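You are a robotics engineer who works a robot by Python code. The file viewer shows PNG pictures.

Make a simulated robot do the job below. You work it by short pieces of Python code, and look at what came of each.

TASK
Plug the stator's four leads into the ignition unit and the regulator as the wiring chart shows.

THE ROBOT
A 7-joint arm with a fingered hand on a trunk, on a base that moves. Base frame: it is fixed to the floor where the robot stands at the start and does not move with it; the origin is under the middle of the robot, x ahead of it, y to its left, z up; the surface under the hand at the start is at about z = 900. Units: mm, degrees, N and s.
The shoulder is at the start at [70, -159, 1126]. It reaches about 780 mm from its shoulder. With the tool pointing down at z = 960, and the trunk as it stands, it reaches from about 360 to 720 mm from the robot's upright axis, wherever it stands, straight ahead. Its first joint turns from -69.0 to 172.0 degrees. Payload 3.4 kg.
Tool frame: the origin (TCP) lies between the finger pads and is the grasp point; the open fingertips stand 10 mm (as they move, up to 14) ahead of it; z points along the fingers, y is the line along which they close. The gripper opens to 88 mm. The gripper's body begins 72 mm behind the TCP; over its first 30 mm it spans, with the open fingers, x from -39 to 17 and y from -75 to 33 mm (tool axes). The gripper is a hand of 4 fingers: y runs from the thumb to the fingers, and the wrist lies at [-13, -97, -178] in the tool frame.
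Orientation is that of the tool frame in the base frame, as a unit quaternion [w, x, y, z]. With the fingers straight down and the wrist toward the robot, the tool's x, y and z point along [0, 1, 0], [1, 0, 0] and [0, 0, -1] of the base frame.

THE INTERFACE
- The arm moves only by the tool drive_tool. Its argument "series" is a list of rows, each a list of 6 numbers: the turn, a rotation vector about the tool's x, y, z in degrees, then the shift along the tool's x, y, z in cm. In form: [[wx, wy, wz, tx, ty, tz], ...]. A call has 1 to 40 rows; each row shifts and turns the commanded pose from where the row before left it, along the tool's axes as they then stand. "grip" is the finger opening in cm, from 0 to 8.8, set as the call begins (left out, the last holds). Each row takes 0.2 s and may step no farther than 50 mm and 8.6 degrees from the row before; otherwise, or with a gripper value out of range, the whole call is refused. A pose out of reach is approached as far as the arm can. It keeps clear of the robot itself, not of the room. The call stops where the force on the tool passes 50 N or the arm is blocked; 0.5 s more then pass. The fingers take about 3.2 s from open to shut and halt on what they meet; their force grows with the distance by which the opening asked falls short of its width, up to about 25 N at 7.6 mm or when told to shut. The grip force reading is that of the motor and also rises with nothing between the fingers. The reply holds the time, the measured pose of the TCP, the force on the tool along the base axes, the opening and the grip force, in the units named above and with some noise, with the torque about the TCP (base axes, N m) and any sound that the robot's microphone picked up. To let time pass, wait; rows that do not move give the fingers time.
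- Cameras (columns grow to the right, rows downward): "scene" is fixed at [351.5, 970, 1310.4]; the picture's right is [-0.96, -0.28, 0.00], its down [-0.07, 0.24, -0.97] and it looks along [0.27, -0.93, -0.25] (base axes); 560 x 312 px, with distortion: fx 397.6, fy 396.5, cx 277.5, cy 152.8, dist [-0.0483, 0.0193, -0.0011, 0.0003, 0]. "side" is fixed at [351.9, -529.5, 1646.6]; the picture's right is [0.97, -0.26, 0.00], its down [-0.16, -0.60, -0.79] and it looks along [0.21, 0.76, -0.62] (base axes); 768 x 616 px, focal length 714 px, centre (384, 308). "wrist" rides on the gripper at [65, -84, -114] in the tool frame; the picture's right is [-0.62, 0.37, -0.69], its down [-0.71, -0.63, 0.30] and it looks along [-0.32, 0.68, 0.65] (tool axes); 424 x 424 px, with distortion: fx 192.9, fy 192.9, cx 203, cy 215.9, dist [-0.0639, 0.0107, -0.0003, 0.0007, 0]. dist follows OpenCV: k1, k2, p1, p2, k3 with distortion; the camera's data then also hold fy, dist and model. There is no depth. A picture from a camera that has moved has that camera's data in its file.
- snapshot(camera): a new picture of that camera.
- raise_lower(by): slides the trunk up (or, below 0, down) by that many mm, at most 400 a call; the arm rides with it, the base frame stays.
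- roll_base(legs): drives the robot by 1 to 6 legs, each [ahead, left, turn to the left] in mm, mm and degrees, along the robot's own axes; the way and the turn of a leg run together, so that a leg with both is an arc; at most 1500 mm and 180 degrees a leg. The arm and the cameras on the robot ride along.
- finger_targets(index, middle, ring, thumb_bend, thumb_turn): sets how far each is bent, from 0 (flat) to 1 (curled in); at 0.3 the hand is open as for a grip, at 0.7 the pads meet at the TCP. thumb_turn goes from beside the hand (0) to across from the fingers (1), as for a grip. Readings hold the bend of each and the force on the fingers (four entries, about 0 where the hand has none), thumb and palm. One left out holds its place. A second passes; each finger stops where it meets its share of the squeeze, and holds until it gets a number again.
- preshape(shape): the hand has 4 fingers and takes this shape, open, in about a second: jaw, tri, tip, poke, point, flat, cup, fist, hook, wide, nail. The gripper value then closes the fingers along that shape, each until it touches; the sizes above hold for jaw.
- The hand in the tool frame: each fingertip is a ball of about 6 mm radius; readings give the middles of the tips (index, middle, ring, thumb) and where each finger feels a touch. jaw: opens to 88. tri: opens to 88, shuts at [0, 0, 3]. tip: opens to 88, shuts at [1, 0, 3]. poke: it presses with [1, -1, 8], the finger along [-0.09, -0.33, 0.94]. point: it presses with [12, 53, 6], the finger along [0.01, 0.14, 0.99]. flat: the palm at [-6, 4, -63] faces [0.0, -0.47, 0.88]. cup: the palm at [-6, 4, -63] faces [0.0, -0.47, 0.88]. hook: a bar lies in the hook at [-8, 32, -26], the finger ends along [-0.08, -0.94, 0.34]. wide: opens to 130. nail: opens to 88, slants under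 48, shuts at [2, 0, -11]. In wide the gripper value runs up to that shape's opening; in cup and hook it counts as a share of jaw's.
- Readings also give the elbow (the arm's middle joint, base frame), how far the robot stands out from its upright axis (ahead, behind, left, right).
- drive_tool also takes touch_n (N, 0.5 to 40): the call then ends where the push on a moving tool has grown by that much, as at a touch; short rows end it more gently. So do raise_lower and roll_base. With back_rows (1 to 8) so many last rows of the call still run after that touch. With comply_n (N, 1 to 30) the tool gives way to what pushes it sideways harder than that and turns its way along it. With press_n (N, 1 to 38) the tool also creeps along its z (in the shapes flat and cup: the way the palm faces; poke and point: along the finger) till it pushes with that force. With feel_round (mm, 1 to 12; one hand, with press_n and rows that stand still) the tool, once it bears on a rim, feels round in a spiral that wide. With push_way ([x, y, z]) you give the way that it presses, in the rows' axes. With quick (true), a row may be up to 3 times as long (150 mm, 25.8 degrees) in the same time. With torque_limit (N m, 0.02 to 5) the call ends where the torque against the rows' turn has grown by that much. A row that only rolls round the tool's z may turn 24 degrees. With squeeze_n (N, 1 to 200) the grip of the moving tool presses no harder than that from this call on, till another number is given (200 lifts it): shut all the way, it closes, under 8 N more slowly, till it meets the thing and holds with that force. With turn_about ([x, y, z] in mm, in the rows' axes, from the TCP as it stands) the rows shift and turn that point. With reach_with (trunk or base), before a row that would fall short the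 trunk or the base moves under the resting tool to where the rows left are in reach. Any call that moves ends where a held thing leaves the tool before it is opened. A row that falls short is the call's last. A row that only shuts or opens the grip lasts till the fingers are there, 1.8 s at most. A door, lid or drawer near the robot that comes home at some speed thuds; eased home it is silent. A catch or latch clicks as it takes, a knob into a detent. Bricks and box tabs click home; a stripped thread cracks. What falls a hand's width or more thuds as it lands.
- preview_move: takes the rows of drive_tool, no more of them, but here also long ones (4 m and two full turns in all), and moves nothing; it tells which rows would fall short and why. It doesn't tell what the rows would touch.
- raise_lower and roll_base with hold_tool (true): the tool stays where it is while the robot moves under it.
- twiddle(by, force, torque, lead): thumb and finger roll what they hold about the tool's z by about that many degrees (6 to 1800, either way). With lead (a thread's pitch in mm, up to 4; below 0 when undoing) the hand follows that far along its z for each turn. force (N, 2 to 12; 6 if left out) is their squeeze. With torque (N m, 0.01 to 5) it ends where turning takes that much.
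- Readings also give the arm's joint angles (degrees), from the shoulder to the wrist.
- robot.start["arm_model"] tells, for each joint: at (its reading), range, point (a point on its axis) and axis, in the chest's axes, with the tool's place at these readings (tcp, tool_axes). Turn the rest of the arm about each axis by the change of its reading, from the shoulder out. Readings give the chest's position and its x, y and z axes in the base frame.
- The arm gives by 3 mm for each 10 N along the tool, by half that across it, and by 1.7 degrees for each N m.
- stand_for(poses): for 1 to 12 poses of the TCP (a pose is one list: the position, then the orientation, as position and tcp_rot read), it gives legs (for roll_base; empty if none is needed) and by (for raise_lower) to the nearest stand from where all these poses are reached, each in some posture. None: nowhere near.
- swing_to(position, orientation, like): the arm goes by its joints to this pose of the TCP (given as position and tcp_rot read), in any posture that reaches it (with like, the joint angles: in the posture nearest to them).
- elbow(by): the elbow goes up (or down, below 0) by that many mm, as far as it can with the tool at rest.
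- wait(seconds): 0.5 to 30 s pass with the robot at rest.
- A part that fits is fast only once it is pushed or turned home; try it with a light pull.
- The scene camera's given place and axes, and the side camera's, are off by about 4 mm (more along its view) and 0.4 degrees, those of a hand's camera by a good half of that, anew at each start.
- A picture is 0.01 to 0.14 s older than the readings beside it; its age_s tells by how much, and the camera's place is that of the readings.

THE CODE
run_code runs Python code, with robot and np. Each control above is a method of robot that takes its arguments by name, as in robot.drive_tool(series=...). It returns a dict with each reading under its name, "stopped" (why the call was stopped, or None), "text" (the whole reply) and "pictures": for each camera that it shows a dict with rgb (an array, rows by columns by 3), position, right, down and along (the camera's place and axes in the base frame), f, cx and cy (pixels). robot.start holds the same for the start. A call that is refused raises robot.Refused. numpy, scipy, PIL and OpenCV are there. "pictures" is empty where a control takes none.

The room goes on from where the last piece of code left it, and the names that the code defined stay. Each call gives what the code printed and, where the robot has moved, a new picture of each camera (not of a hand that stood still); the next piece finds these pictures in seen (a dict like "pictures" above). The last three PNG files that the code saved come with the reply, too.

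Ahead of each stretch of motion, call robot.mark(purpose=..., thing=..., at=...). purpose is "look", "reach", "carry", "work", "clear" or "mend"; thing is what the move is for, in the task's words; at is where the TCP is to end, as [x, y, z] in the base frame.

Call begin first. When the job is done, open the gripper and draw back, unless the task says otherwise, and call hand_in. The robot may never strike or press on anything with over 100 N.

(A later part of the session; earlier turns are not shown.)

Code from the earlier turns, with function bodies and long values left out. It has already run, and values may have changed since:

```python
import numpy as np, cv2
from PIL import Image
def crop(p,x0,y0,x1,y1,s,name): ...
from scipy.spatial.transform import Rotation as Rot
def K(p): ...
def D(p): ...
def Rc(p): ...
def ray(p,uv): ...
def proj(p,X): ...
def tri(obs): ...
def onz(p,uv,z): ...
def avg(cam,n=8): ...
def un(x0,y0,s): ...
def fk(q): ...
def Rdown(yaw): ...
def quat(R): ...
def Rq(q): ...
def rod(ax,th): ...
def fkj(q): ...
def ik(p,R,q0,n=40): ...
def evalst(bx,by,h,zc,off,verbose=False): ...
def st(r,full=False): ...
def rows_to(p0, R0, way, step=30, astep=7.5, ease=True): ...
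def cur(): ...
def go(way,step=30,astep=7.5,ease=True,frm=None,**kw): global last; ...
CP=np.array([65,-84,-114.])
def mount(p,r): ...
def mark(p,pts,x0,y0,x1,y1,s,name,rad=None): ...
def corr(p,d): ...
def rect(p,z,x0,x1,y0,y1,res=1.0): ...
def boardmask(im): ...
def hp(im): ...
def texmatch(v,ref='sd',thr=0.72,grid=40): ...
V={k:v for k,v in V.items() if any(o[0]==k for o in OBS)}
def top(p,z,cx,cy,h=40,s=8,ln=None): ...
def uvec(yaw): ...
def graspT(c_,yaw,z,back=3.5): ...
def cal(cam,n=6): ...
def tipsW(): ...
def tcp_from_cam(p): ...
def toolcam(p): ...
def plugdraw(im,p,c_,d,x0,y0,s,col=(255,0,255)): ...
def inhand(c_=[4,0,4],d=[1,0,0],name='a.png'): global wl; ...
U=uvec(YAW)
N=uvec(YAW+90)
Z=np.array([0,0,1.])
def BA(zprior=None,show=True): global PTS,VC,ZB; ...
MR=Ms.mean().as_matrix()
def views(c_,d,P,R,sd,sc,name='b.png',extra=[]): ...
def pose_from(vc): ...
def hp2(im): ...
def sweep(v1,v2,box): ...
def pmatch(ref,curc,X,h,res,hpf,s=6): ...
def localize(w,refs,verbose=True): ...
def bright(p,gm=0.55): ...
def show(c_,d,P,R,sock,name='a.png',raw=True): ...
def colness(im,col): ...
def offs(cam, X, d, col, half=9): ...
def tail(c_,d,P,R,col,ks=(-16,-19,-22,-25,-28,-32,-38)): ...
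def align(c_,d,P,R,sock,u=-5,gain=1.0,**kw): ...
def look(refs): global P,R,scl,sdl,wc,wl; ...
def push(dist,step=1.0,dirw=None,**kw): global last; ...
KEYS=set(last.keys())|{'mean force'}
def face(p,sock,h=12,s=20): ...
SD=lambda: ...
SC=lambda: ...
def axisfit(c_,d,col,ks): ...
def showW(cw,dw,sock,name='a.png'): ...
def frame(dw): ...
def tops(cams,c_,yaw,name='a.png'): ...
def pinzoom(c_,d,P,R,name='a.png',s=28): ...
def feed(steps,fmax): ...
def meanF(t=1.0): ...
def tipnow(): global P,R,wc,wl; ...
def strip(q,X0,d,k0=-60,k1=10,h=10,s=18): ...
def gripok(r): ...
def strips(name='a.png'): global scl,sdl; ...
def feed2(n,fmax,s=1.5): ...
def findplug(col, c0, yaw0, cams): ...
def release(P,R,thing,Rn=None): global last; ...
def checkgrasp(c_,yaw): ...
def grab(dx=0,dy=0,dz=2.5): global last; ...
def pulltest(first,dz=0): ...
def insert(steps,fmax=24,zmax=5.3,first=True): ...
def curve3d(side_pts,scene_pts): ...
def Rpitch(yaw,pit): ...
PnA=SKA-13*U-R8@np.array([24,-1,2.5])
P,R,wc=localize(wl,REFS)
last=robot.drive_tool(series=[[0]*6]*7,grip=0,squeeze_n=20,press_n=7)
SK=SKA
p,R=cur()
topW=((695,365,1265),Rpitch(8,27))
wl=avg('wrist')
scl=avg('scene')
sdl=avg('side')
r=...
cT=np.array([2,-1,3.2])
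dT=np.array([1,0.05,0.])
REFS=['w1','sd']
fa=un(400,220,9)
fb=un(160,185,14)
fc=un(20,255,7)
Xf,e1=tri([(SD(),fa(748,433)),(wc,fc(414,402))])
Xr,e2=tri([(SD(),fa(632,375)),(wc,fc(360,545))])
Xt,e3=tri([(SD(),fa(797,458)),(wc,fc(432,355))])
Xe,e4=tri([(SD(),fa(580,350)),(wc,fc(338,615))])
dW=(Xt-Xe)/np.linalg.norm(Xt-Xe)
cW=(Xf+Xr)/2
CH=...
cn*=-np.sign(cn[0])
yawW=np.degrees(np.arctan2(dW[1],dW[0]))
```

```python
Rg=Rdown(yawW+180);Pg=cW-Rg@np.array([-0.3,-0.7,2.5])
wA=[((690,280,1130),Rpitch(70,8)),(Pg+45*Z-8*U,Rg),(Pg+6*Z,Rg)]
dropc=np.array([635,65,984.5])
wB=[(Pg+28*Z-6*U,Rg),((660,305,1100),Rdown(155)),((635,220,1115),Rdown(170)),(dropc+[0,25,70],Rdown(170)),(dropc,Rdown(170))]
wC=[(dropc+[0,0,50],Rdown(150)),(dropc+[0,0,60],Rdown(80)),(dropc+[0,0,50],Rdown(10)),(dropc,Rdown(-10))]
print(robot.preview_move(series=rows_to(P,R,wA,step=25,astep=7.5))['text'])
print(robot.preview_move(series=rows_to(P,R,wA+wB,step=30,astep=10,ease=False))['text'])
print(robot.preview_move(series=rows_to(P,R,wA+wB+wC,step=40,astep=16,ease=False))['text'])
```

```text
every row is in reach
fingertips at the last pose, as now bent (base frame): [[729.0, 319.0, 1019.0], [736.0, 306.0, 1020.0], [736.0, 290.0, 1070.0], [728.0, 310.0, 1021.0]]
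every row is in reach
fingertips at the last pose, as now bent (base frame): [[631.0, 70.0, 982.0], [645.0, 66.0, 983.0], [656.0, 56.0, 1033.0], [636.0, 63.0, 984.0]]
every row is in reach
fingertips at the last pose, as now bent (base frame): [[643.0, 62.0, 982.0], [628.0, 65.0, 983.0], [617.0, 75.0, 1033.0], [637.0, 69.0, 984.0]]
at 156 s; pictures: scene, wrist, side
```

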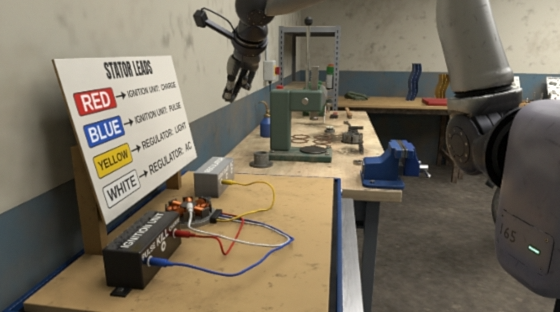

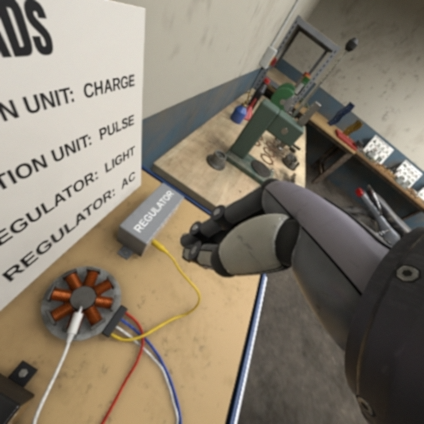

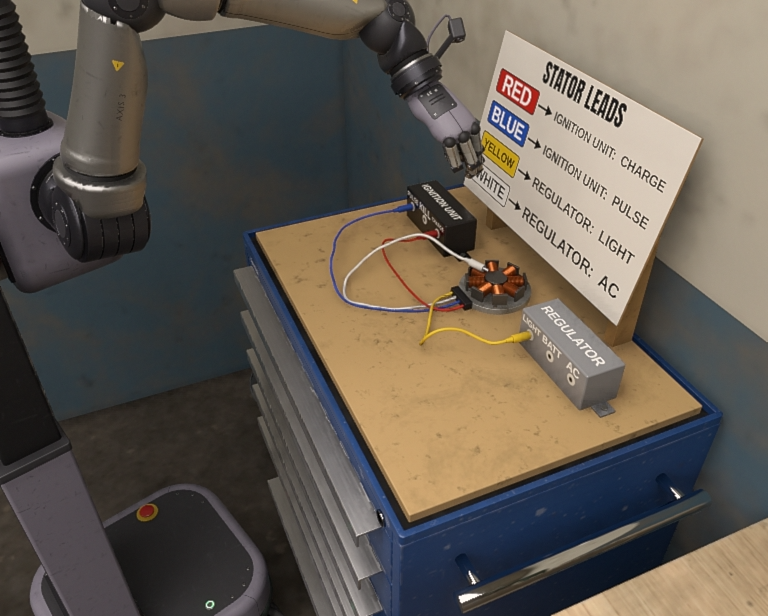

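```python
V['w9']=('wrist',wl);VC['w9']=wc
robot.mark(purpose='mend',thing="white lead's plug, fallen on the stator",at=[float(v) for v in Pg])
r=go([wA[0],wA[1],(Pg+14*Z,Rg)],step=20,astep=7.5,frm=(P,R),grip=2.2)
REFS=['w6','sd'];look(REFS);print('plug in tool',R.T@(cW-P))
im=mark(bright(wc,.7),tipsW(),130,190,250,310,8,None)
Image.fromarray(plugdraw(im,wc,cW,dW,130,190,8)).save('a.png')
```

```text
t 160.9 stop None pos [730.3, 311.9, 1031.8] yaw 121.0 z [0.002, 0.003, -1.0] F [0.4, 0.4, -0.3] w 21.6 ff [0.0, 0.0, 0.0, 0.0, 0.0, 0.0]
n 5 top 4 rms 0.33 P [ 730.43  311.21 1030.38] yaw 121.00 [  -0.03    0.03 -100.  ]
[[7.7, 17.4, 4.3], [-7.1, 16.7, 3.0], [-20.6, -6.0, -46.4], [0.1, -16.6, 1.6]] None 0.1
plug in tool [-0.64 -2.43 17.3 ]
at 161 s; pictures: scene, wrist, side, a.png
```

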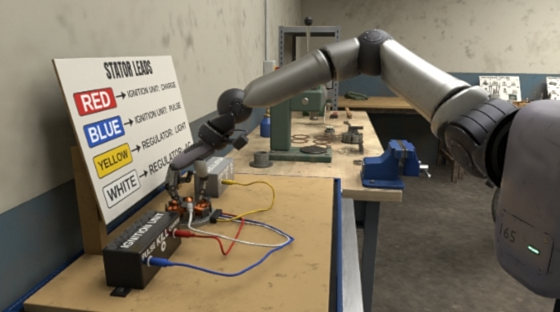

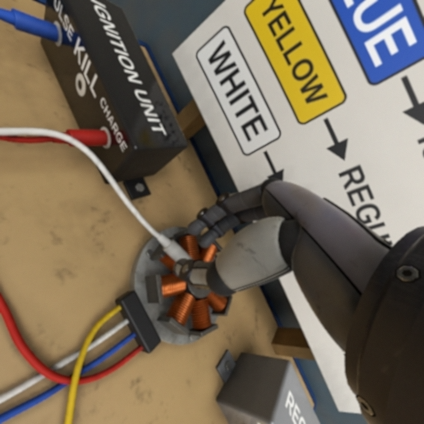

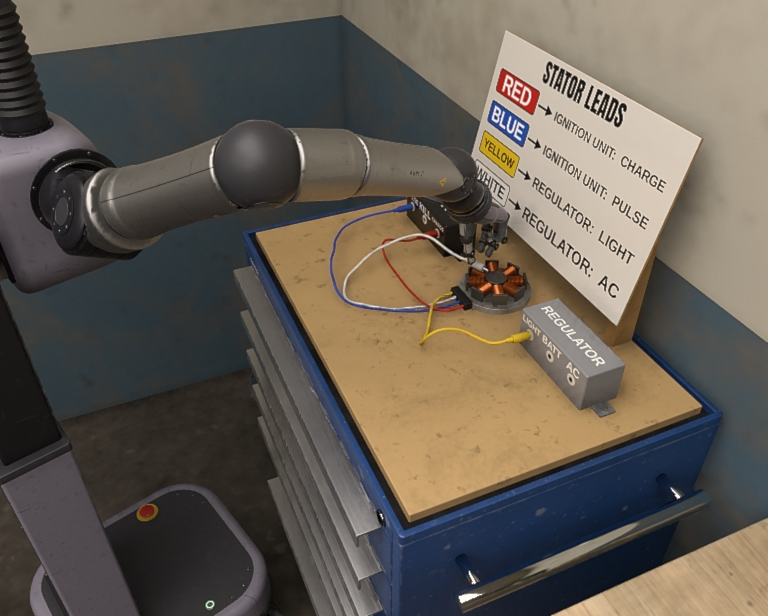

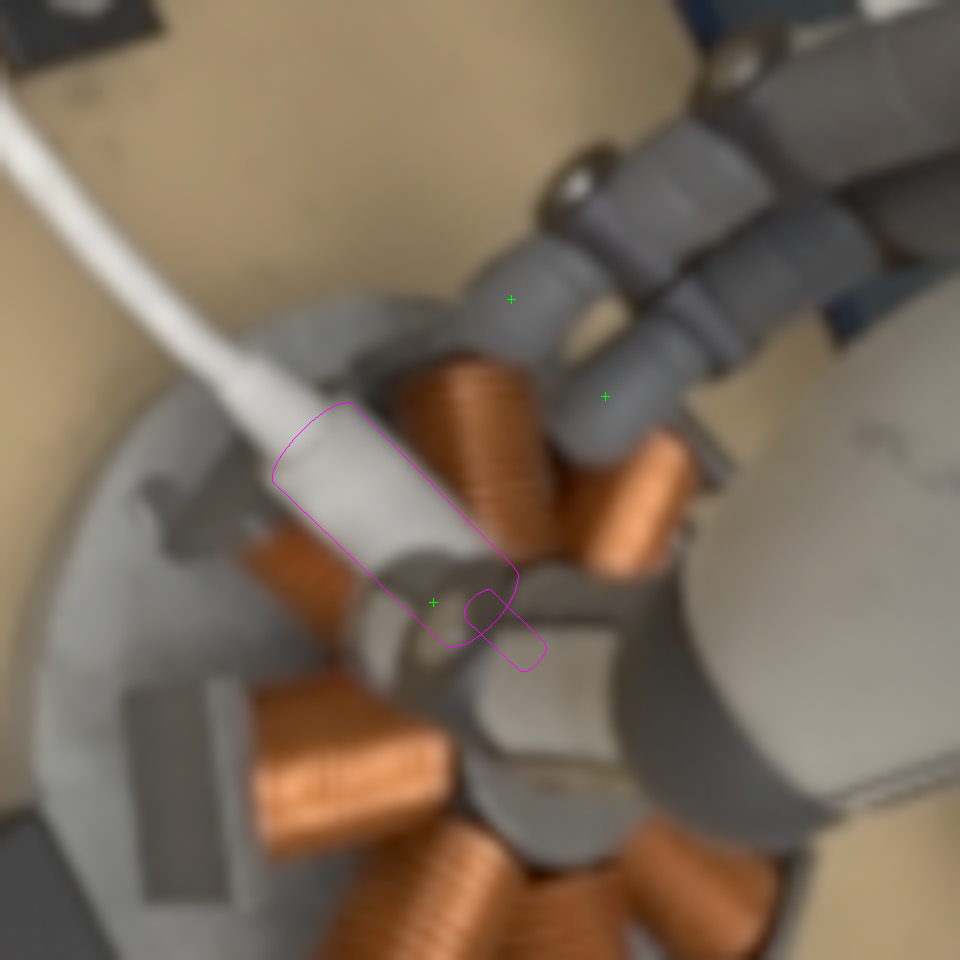

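```python
last=robot.drive_tool(series=[[0,0,0,0.015,-0.08,0.4]]*2+[[0,0,0,0,0,0.25],[0,0,0,0,0,0.2],[0,0,0,0,0,0.15],[0,0,0,0,0,0.12]]+[[0]*6]*2,grip=1.8,touch_n=7);st(last);print(last['fingertips'],last.get('touch'))
look(REFS);print('plug in tool',R.T@(cW-P))
im=mark(bright(wc,.7),tipsW(),130,190,250,310,8,None)
Image.fromarray(plugdraw(im,wc,cW,dW,130,190,8)).save('a.png')
```

```text
t 162.6 stop None pos [729.9, 311.7, 1015.8] yaw 121.0 z [0.002, 0.003, -1.0] F [-0.1, -0.4, 0.6] w 19.4 ff [0.0, 0.0, 0.0, 0.0, 0.0, 0.1]
[[7.3, 14.7, 2.4], [-7.2, 15.2, 3.0], [-20.6, -6.0, -46.4], [-0.7, -16.2, 2.1]] None
n 4 top 3 rms 0.27 P [ 729.18  310.59 1015.02] yaw 121.02 [   0.35    0.2  -100.  ]
[[7.3, 14.7, 2.4], [-7.2, 15.2, 3.0], [-20.6, -6.0, -46.4], [-0.7, -16.2, 2.1]] None 0.1
plug in tool [-0.74 -1.05  1.93]
at 163 s; pictures: scene, wrist, side, a.png
```

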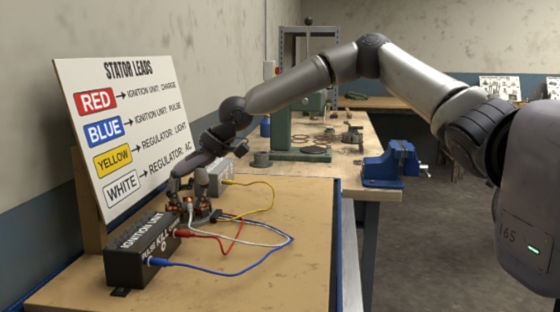

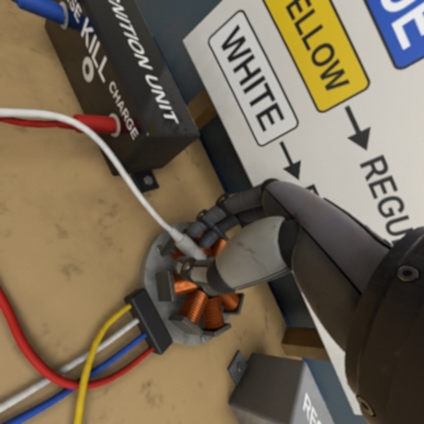

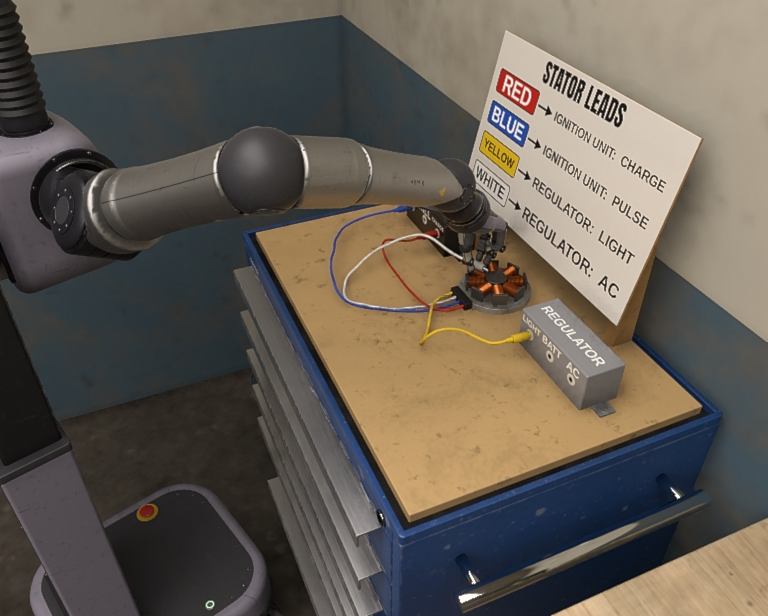

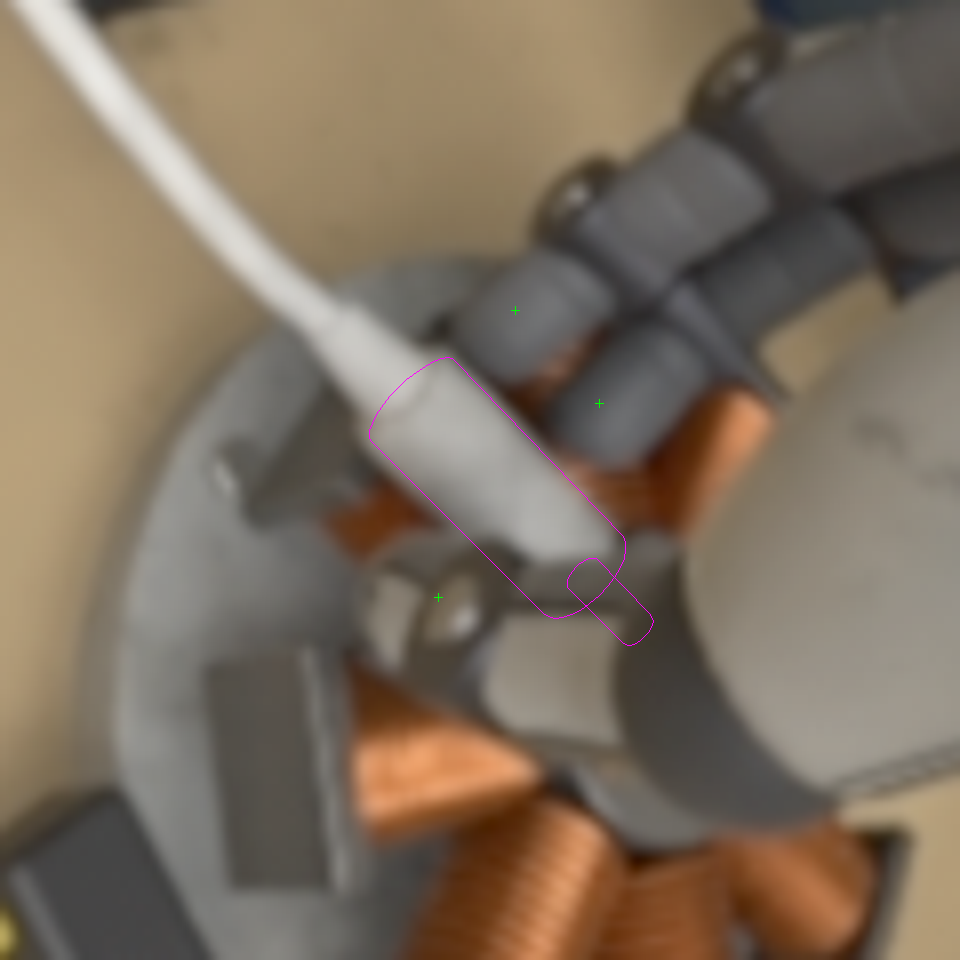

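```python
last=robot.drive_tool(series=[[0]*6]*6,grip=0,squeeze_n=12);st(last);print(last['fingertips'],last.get('touch'),last['finger_force'])
t_=last.get('touch')
if t_ and all(t_[i] is not None for i in(0,1,3)) and max(t_[0][2],t_[1][2],t_[3][2])<4.0:
    r=go([wB[0]],step=12,frm=(P,R));print(r['fingertips'],r.get('touch'),r['finger_force'])
inhand([0,-1,2],[-1,0,0])
```

```text
t 164.8 stop None pos [729.9, 311.9, 1016.2] yaw 121.0 z [0.002, 0.003, -1.0] F [0.8, -0.4, 1.2] w 7.8 ff [5.1, 4.5, 0.0, 0.0, 9.6, 0.1]
[[7.0, 9.0, 2.3], [-7.1, 8.6, 2.8], [-20.8, -4.5, -53.8], [0.2, -9.1, 1.5]] [[7.6, 5.6, 4.2], [-7.2, 4.8, 4.9], None, [-0.3, -5.2, 3.1]] 12.2
at 165 s; pictures: scene, wrist, side, a.png
```

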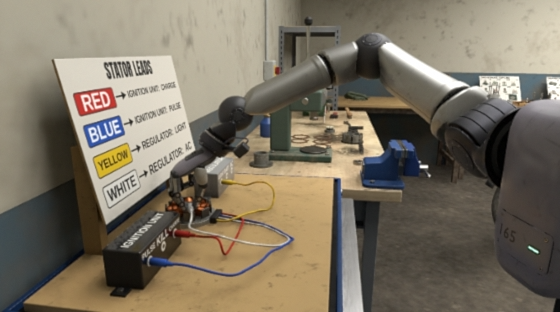

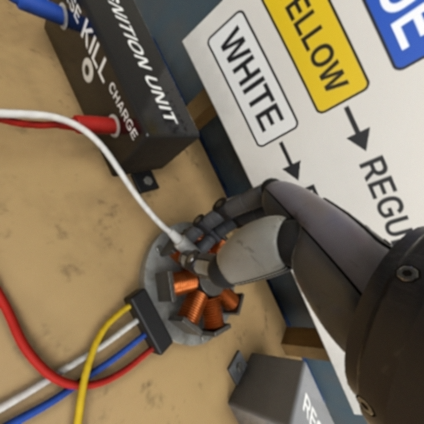

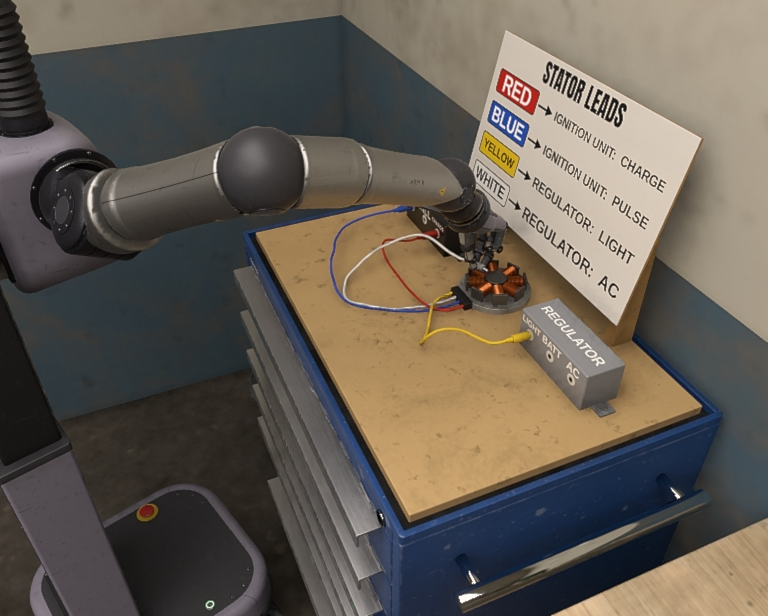

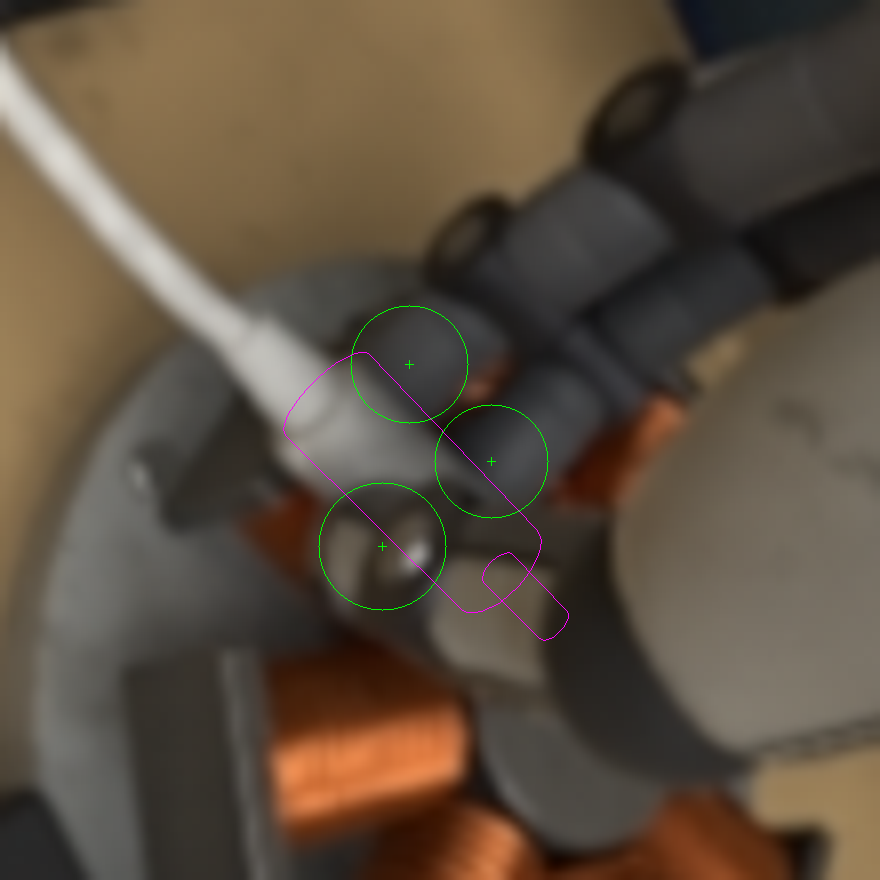

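```python
last=robot.drive_tool(series=[[0]*6]*7,grip=0,squeeze_n=4,press_n=10);st(last);print(last['fingertips'],last.get('touch'),last['finger_force'])
wl=avg('wrist');P,R,wc=localize(wl,REFS)
inhand([0,-1,2],[-1,0,0])
```

```text
t 166.5 stop None pos [729.2, 312.2, 1015.1] yaw 120.9 z [0.007, 0.001, -1.0] F [-0.1, 0.3, 9.9] w 8.2 ff [2.7, 2.8, 0.1, 0.1, 7.6, 0.0]
[[7.0, 9.0, 2.3], [-7.1, 8.6, 2.8], [-20.9, -4.6, -53.5], [0.5, -9.4, 2.0]] [[6.5, 5.3, 4.3], [-7.0, 4.3, 3.0], None, [-0.2, -7.1, 5.9]] 4.3
n 5 top 3 rms 0.22 P [ 728.82  310.87 1014.34] yaw 120.94 [   0.73    0.18 -100.  ]
at 167 s; pictures: scene, wrist, side, a.png
```

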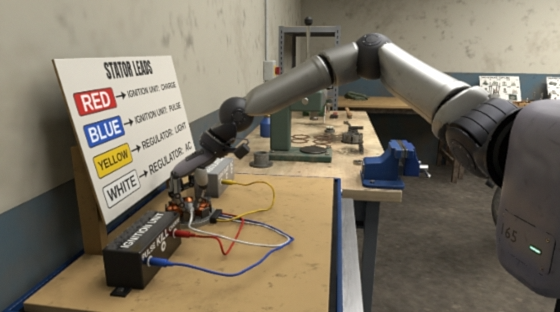

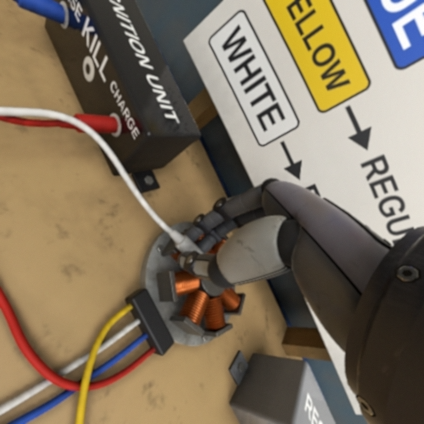

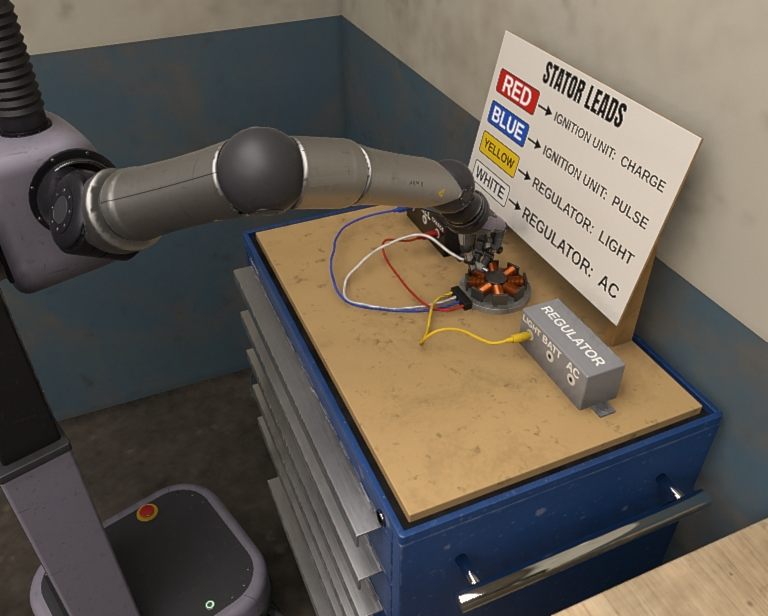

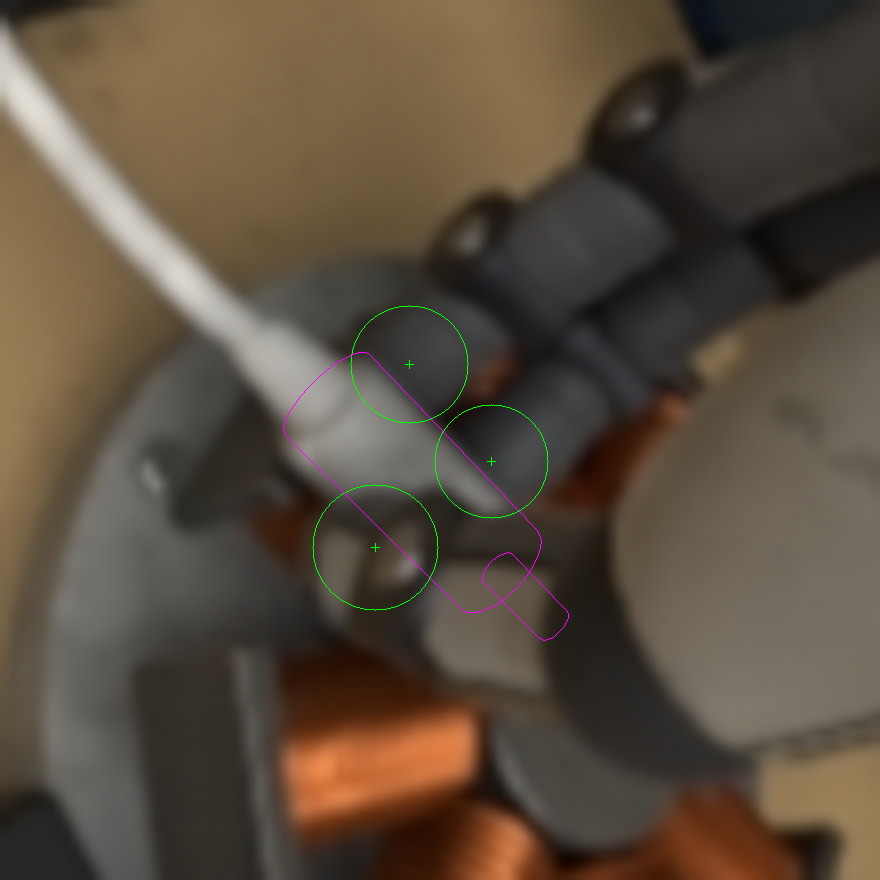

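```python
last=robot.drive_tool(series=[[0]*6]*5,grip=0,squeeze_n=12,press_n=12);st(last);print(last['fingertips'],last.get('touch'),last['finger_force'])
r=go([(P+10*Z,R),wB[0]],step=10,frm=(P-4*Z,R));print(r['fingertips'],r.get('touch'),r['finger_force'])
inhand([-1,-1,2.8],[-1,0,0])
```

```text
t 167.7 stop None pos [729.4, 312.2, 1014.9] yaw 120.8 z [0.01, 0.001, -1.0] F [-0.2, -1.6, 12.6] w 7.9 ff [9.1, 5.5, 0.0, 0.0, 14.8, 0.0]
[[8.0, 8.1, 3.1], [-8.1, 8.8, 2.2], [-20.4, -4.3, -55.0], [0.5, -9.4, 2.0]] [[6.9, 6.5, 5.6], [-7.6, 5.0, 3.2], None, [0.2, -6.1, 3.3]] 12.2
t 169.5 stop None pos [723.9, 309.3, 1040.6] yaw 121.0 z [-0.007, -0.001, -1.0] F [0.2, -1.1, -0.3] w 7.3 ff [5.2, 4.1, 0.0, 0.0, 9.8, 0.0]
[[8.0, 8.1, 3.1], [-7.2, 8.9, 3.8], [-20.4, -4.3, -55.0], [0.5, -9.4, 2.0]] [[8.2, 4.6, 5.7], [-8.0, 4.7, 4.1], None, [0.3, -6.6, 2.7]] 11.6
at 170 s; pictures: scene, wrist, side, a.png
```

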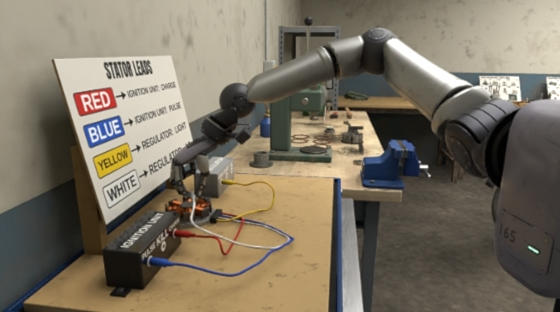

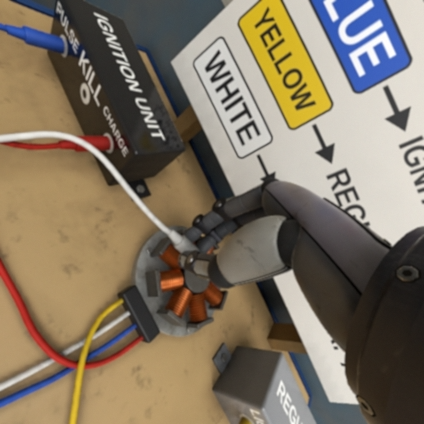

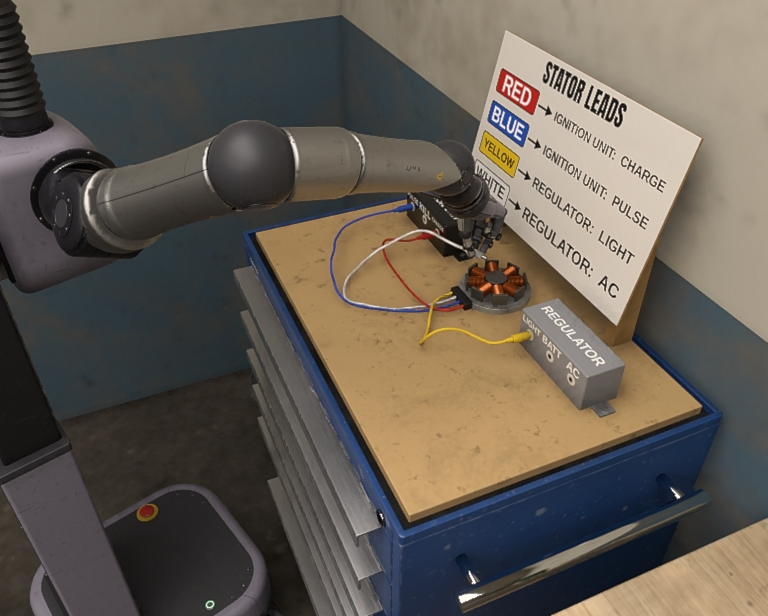

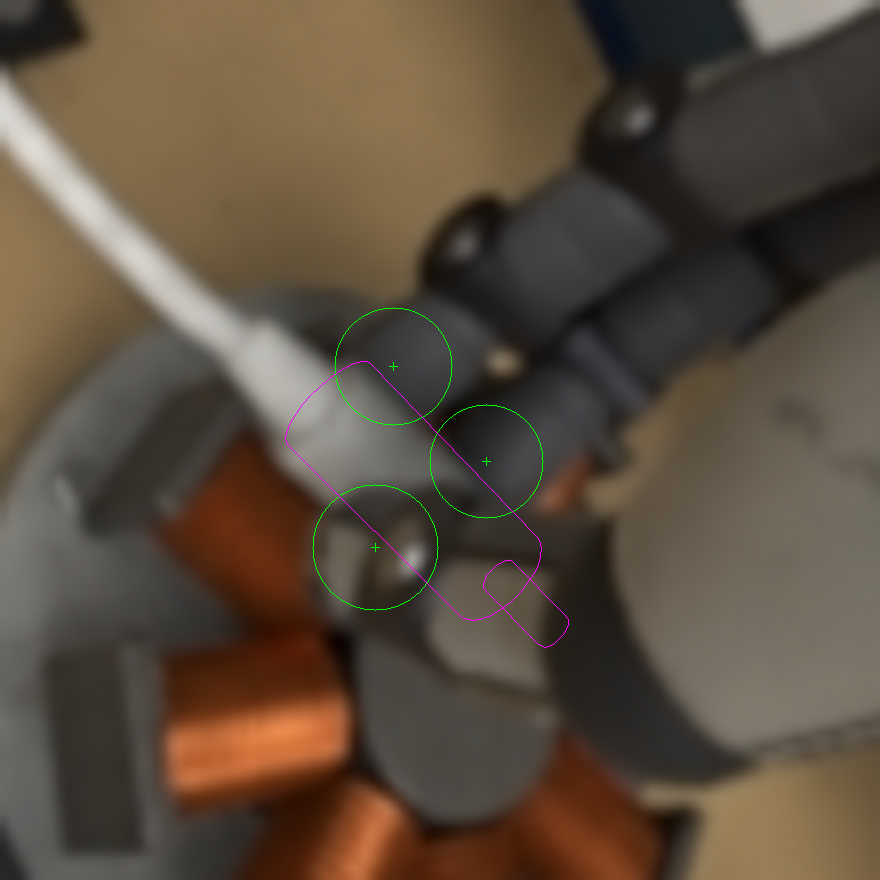

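```python
look(REFS)
cT=np.array([-1,-1,3.5]);dT=np.array([-1,0,-0.06])
show(cT,dT,P,R,SK)
dropc=np.array([655,60,990])
wB2=[((700,305,1110),Rdown(140)),((675,255,1150),Rdown(160)),((660,150,1110),Rdown(170)),(dropc+[0,10,35],Rdown(172)),(dropc,Rdown(172))]
print(robot.preview_move(series=rows_to(P,R,wB2+[(dropc-9*Z,Rdown(172))],step=22,astep=7))['text'])
```

```text
n 6 top 4 rms 0.74 P [ 724.1   309.19 1040.44] yaw 120.98 [  -0.39   -0.23 -100.  ]
[[8.0, 8.1, 3.1], [-7.2, 8.9, 3.8], [-20.4, -4.3, -55.0], [0.5, -9.4, 2.0]] [[8.2, 4.6, 5.7], [-8.0, 4.7, 4.1], None, [0.3, -6.6, 2.7]] 11.6
tip rel socket (u,n,z) [ 17.   247.67  28.55] dir yaw/pitch [-67.06   3.43]
every row is in reach
fingertips at the last pose, as now bent (base frame): [[648.0, 69.0, 979.0], [662.0, 68.0, 979.0], [675.0, 53.0, 1037.0], [653.0, 50.0, 980.0]]
at 170 s; pictures: scene, wrist, side, a.png
```

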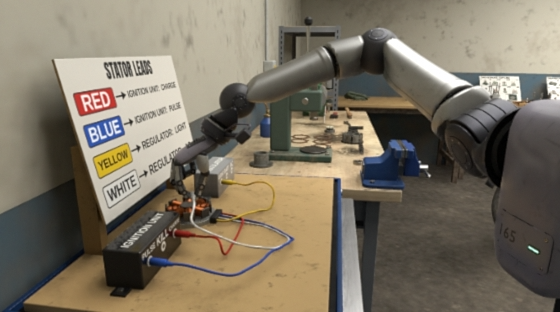

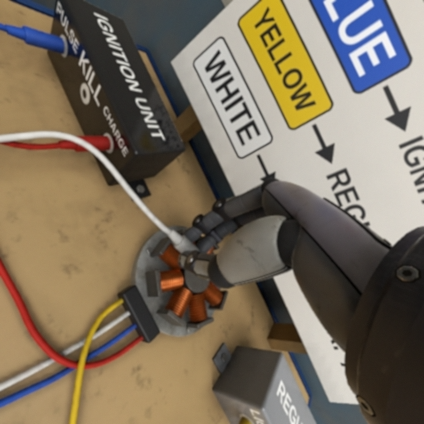

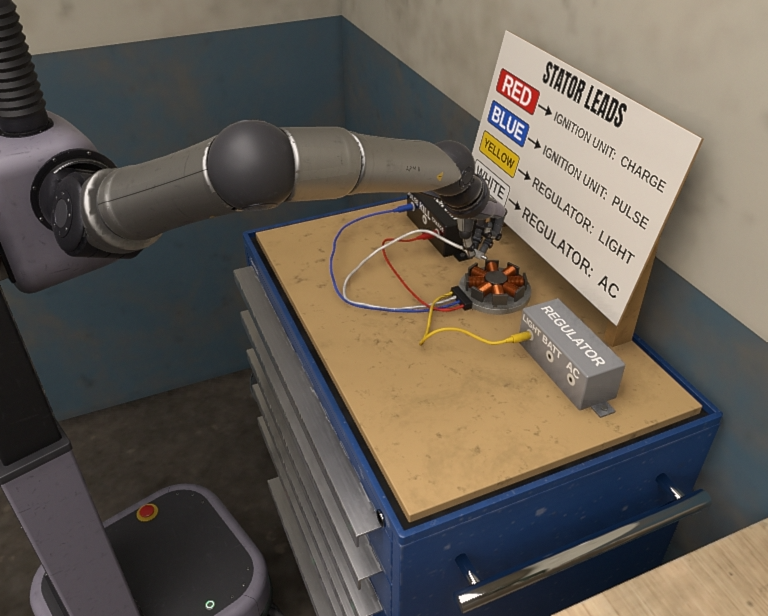

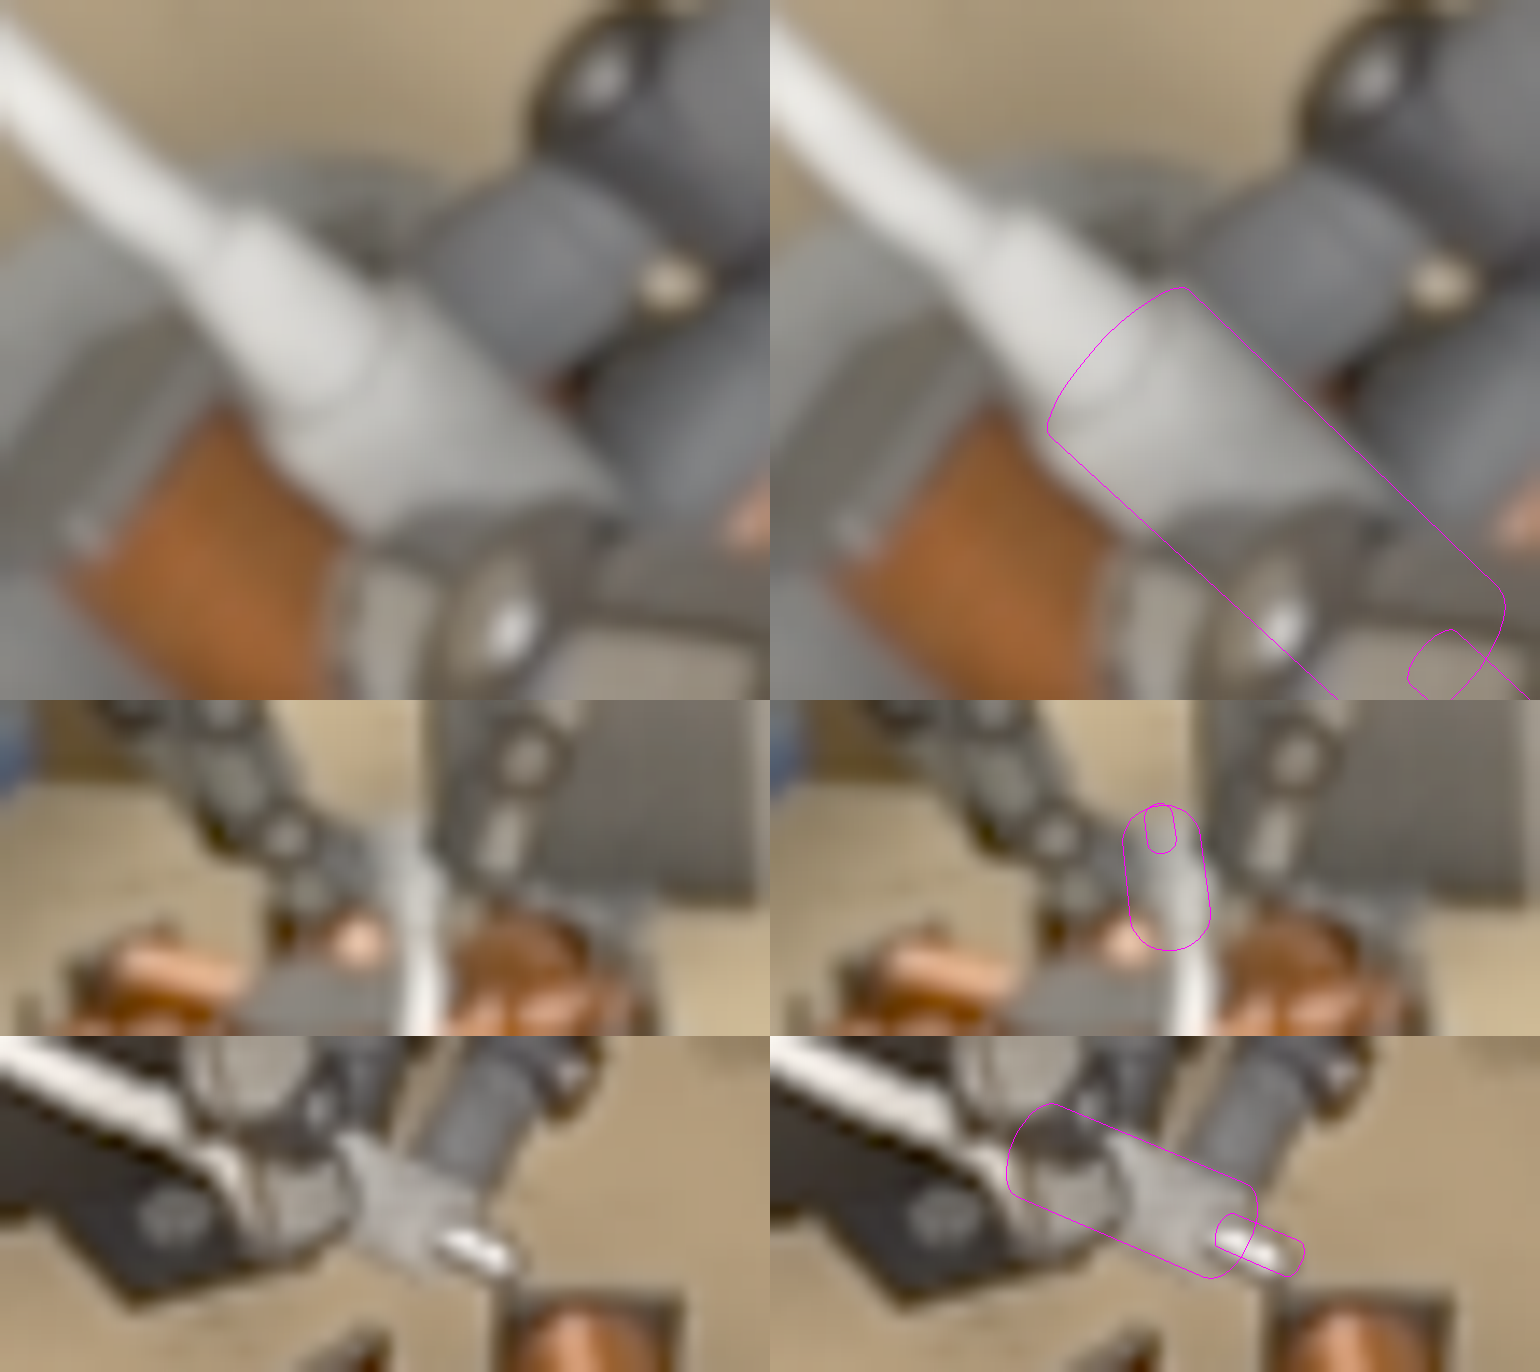

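```python
robot.mark(purpose='mend',thing="white lead's plug, from the stator to the open board",at=[655,60,984])
r=go(wB2[:2],step=22,astep=7,frm=(P,R),grip=0,squeeze_n=14);print(r['fingertips'],r.get('touch'),r['finger_force'])
t_=r.get('touch')
if not r['stopped'] and t_ and all(t_[i] is not None for i in(0,1,3)) and max(t_[0][2],t_[1][2],t_[3][2])<6.3 and abs(t_[0][1]-t_[1][1])<2.5:
    r=go(wB2[2:],step=24,astep=7,frm=(np.array(wB2[1][0],float),wB2[1][1]));print(r['fingertips'],r.get('touch'),r['finger_force'])
```

```text
t 171.8 stop None pos [673.9, 253.9, 1150.6] yaw 160.2 z [-0.004, 0.003, -1.0] F [-0.3, -0.5, 0.8] w 7.1 ff [5.7, 4.9, 0.0, 0.0, 11.3, 0.0]
[[8.0, 8.1, 3.1], [-7.2, 8.9, 3.8], [-20.4, -4.3, -55.0], [0.5, -9.4, 2.0]] [[8.2, 4.8, 4.0], [-6.6, 4.6, 4.1], None, [0.5, -6.0, 2.8]] 13.8
t 175.5 stop None pos [653.0, 59.4, 989.9] yaw 171.9 z [-0.002, 0.004, -1.0] F [0.6, 0.0, 0.2] w 7.7 ff [6.5, 4.0, 0.0, 0.0, 11.3, 0.0]
[[7.2, 8.3, 3.4], [-8.2, 7.7, 2.1], [-20.4, -4.3, -55.0], [0.6, -10.4, 1.6]] [[6.7, 4.3, 4.0], [-7.3, 3.7, 2.5], None, [0.7, -5.5, 2.6]] 14.2
at 176 s; pictures: scene, wrist, side
```

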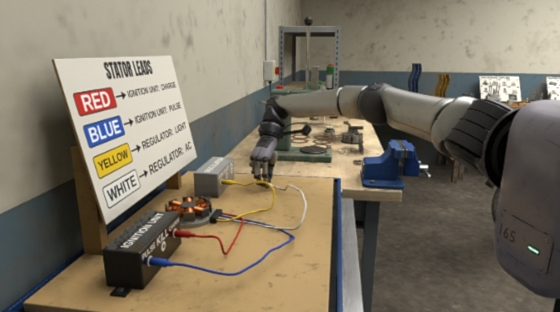

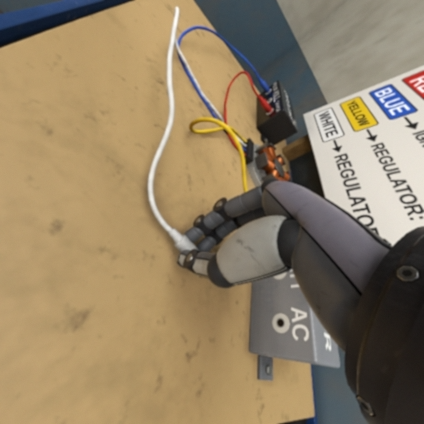

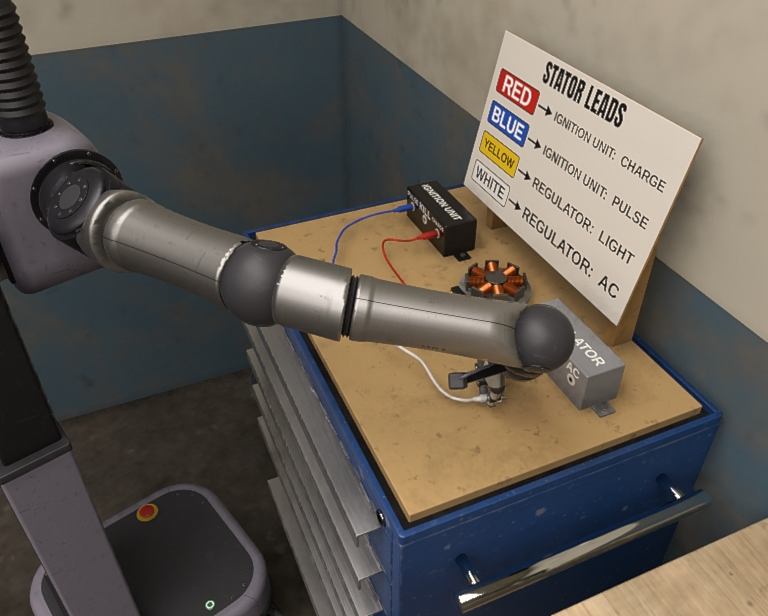

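```python
from PIL import Image
REFS=['w1','sd']
look(REFS)
print(P,R)
print(cur())
Image.fromarray(np.asarray(wl['rgb']).astype(np.uint8)).resize((848,848),Image.BICUBIC).save('w.png')
Image.fromarray(np.asarray(sdl['rgb']).astype(np.uint8)).save('sd.png')
Image.fromarray(np.asarray(scl['rgb']).astype(np.uint8)).resize((1120,624),Image.BICUBIC).save('sc.png')
```

```text
n 4 top 0 rms 0.35 P [653.31  60.33 989.5 ] yaw 171.96 [   0.36    0.34 -100.  ]
[[7.2, 8.3, 3.4], [-8.2, 7.7, 2.1], [-20.4, -4.3, -55.0], [0.6, -10.4, 1.6]] [[6.7, 4.3, 4.0], [-7.3, 3.7, 2.5], None, [0.7, -5.5, 2.6]] 14.2
[653.31  60.33 989.5 ] [[-0.99  0.14  0.  ]
 [ 0.14  0.99  0.  ]
 [-0.    0.   -1.  ]]
(array([653. ,  59.4, 989.9]), array([[-0.99,  0.14, -0.  ],
       [ 0.14,  0.99,  0.  ],
       [ 0.  ,  0.  , -1.  ]]))
at 176 s; pictures: w.png, sd.png, sc.png
```

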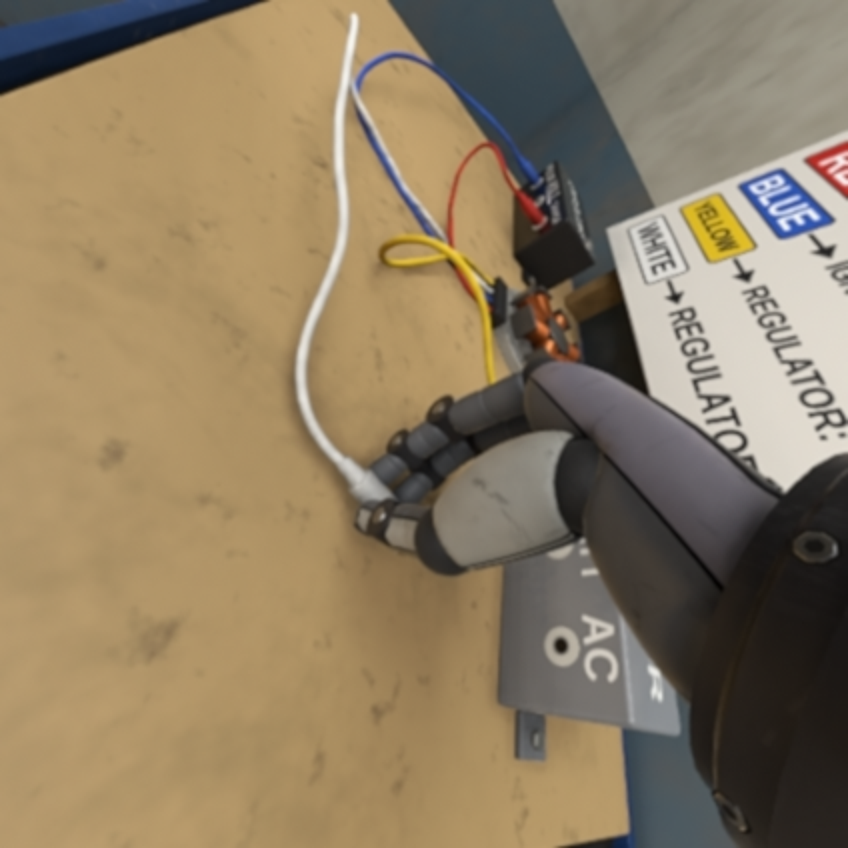

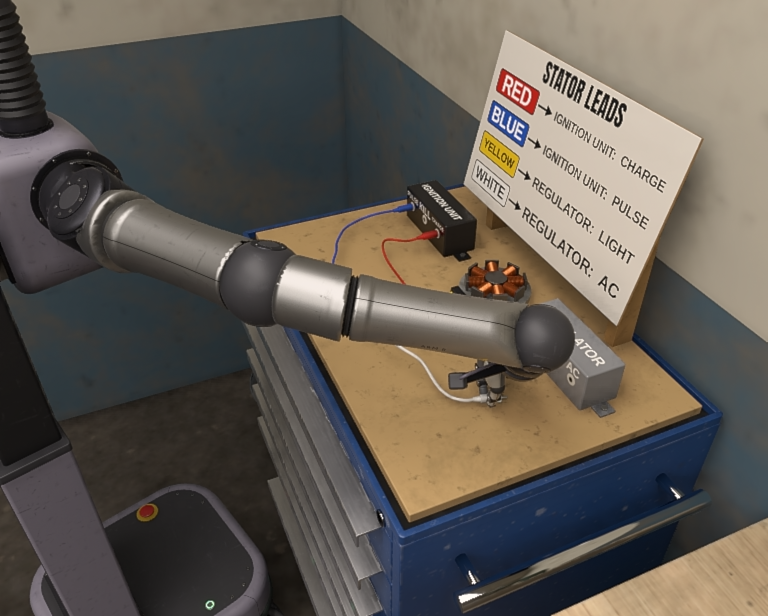

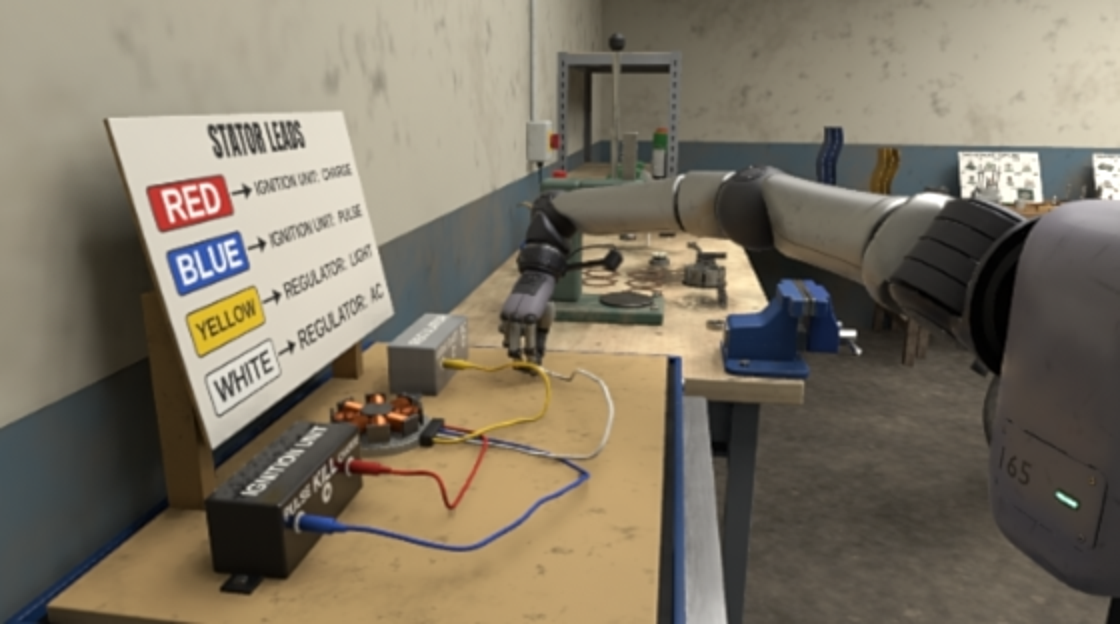

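```python
robot.mark(purpose='mend',thing='white lead plug',at=[653.3,60.3,985.0])
last=robot.drive_tool(series=[[0,0,0,0,0,0.2]]*2+[[0]*6]*2,press_n=2.5);st(last)
last=robot.drive_tool(series=[[0]*6]*6,grip=1.8);st(last);print({k:v for k,v in last.items() if k not in KEYS})
look(REFS)
crop(bright(wl,.8),120,170,260,310,6,'a.png')
crop(bright(sdl,.8),390,330,560,440,6,'b.png')
```

```text
t 176.6 stop None pos [652.7, 60.5, 984.9] yaw 171.9 z [0.0, 0.004, -1.0] F [0.8, -1.5, 4.7] w 7.7 ff [7.4, 4.8, 0.0, 0.0, 13.5, 0.0]
t 178.9 stop None pos [653.0, 60.6, 984.4] yaw 171.9 z [-0.002, 0.004, -1.0] F [-0.3, 0.0, 0.5] w 18.1 ff [0.0, 0.0, 0.0, 0.1, 0.0, 0.0]
{}
n 3 top 0 rms 0.42 P [653.3   60.76 984.66] yaw 171.76 [   0.24    0.52 -100.  ]
[[7.6, 15.0, 3.5], [-7.7, 14.5, 3.3], [-21.5, -5.5, -47.2], [0.4, -15.7, 2.2]] None 0.1
at 179 s; pictures: scene, wrist, side, a.png, b.png
```

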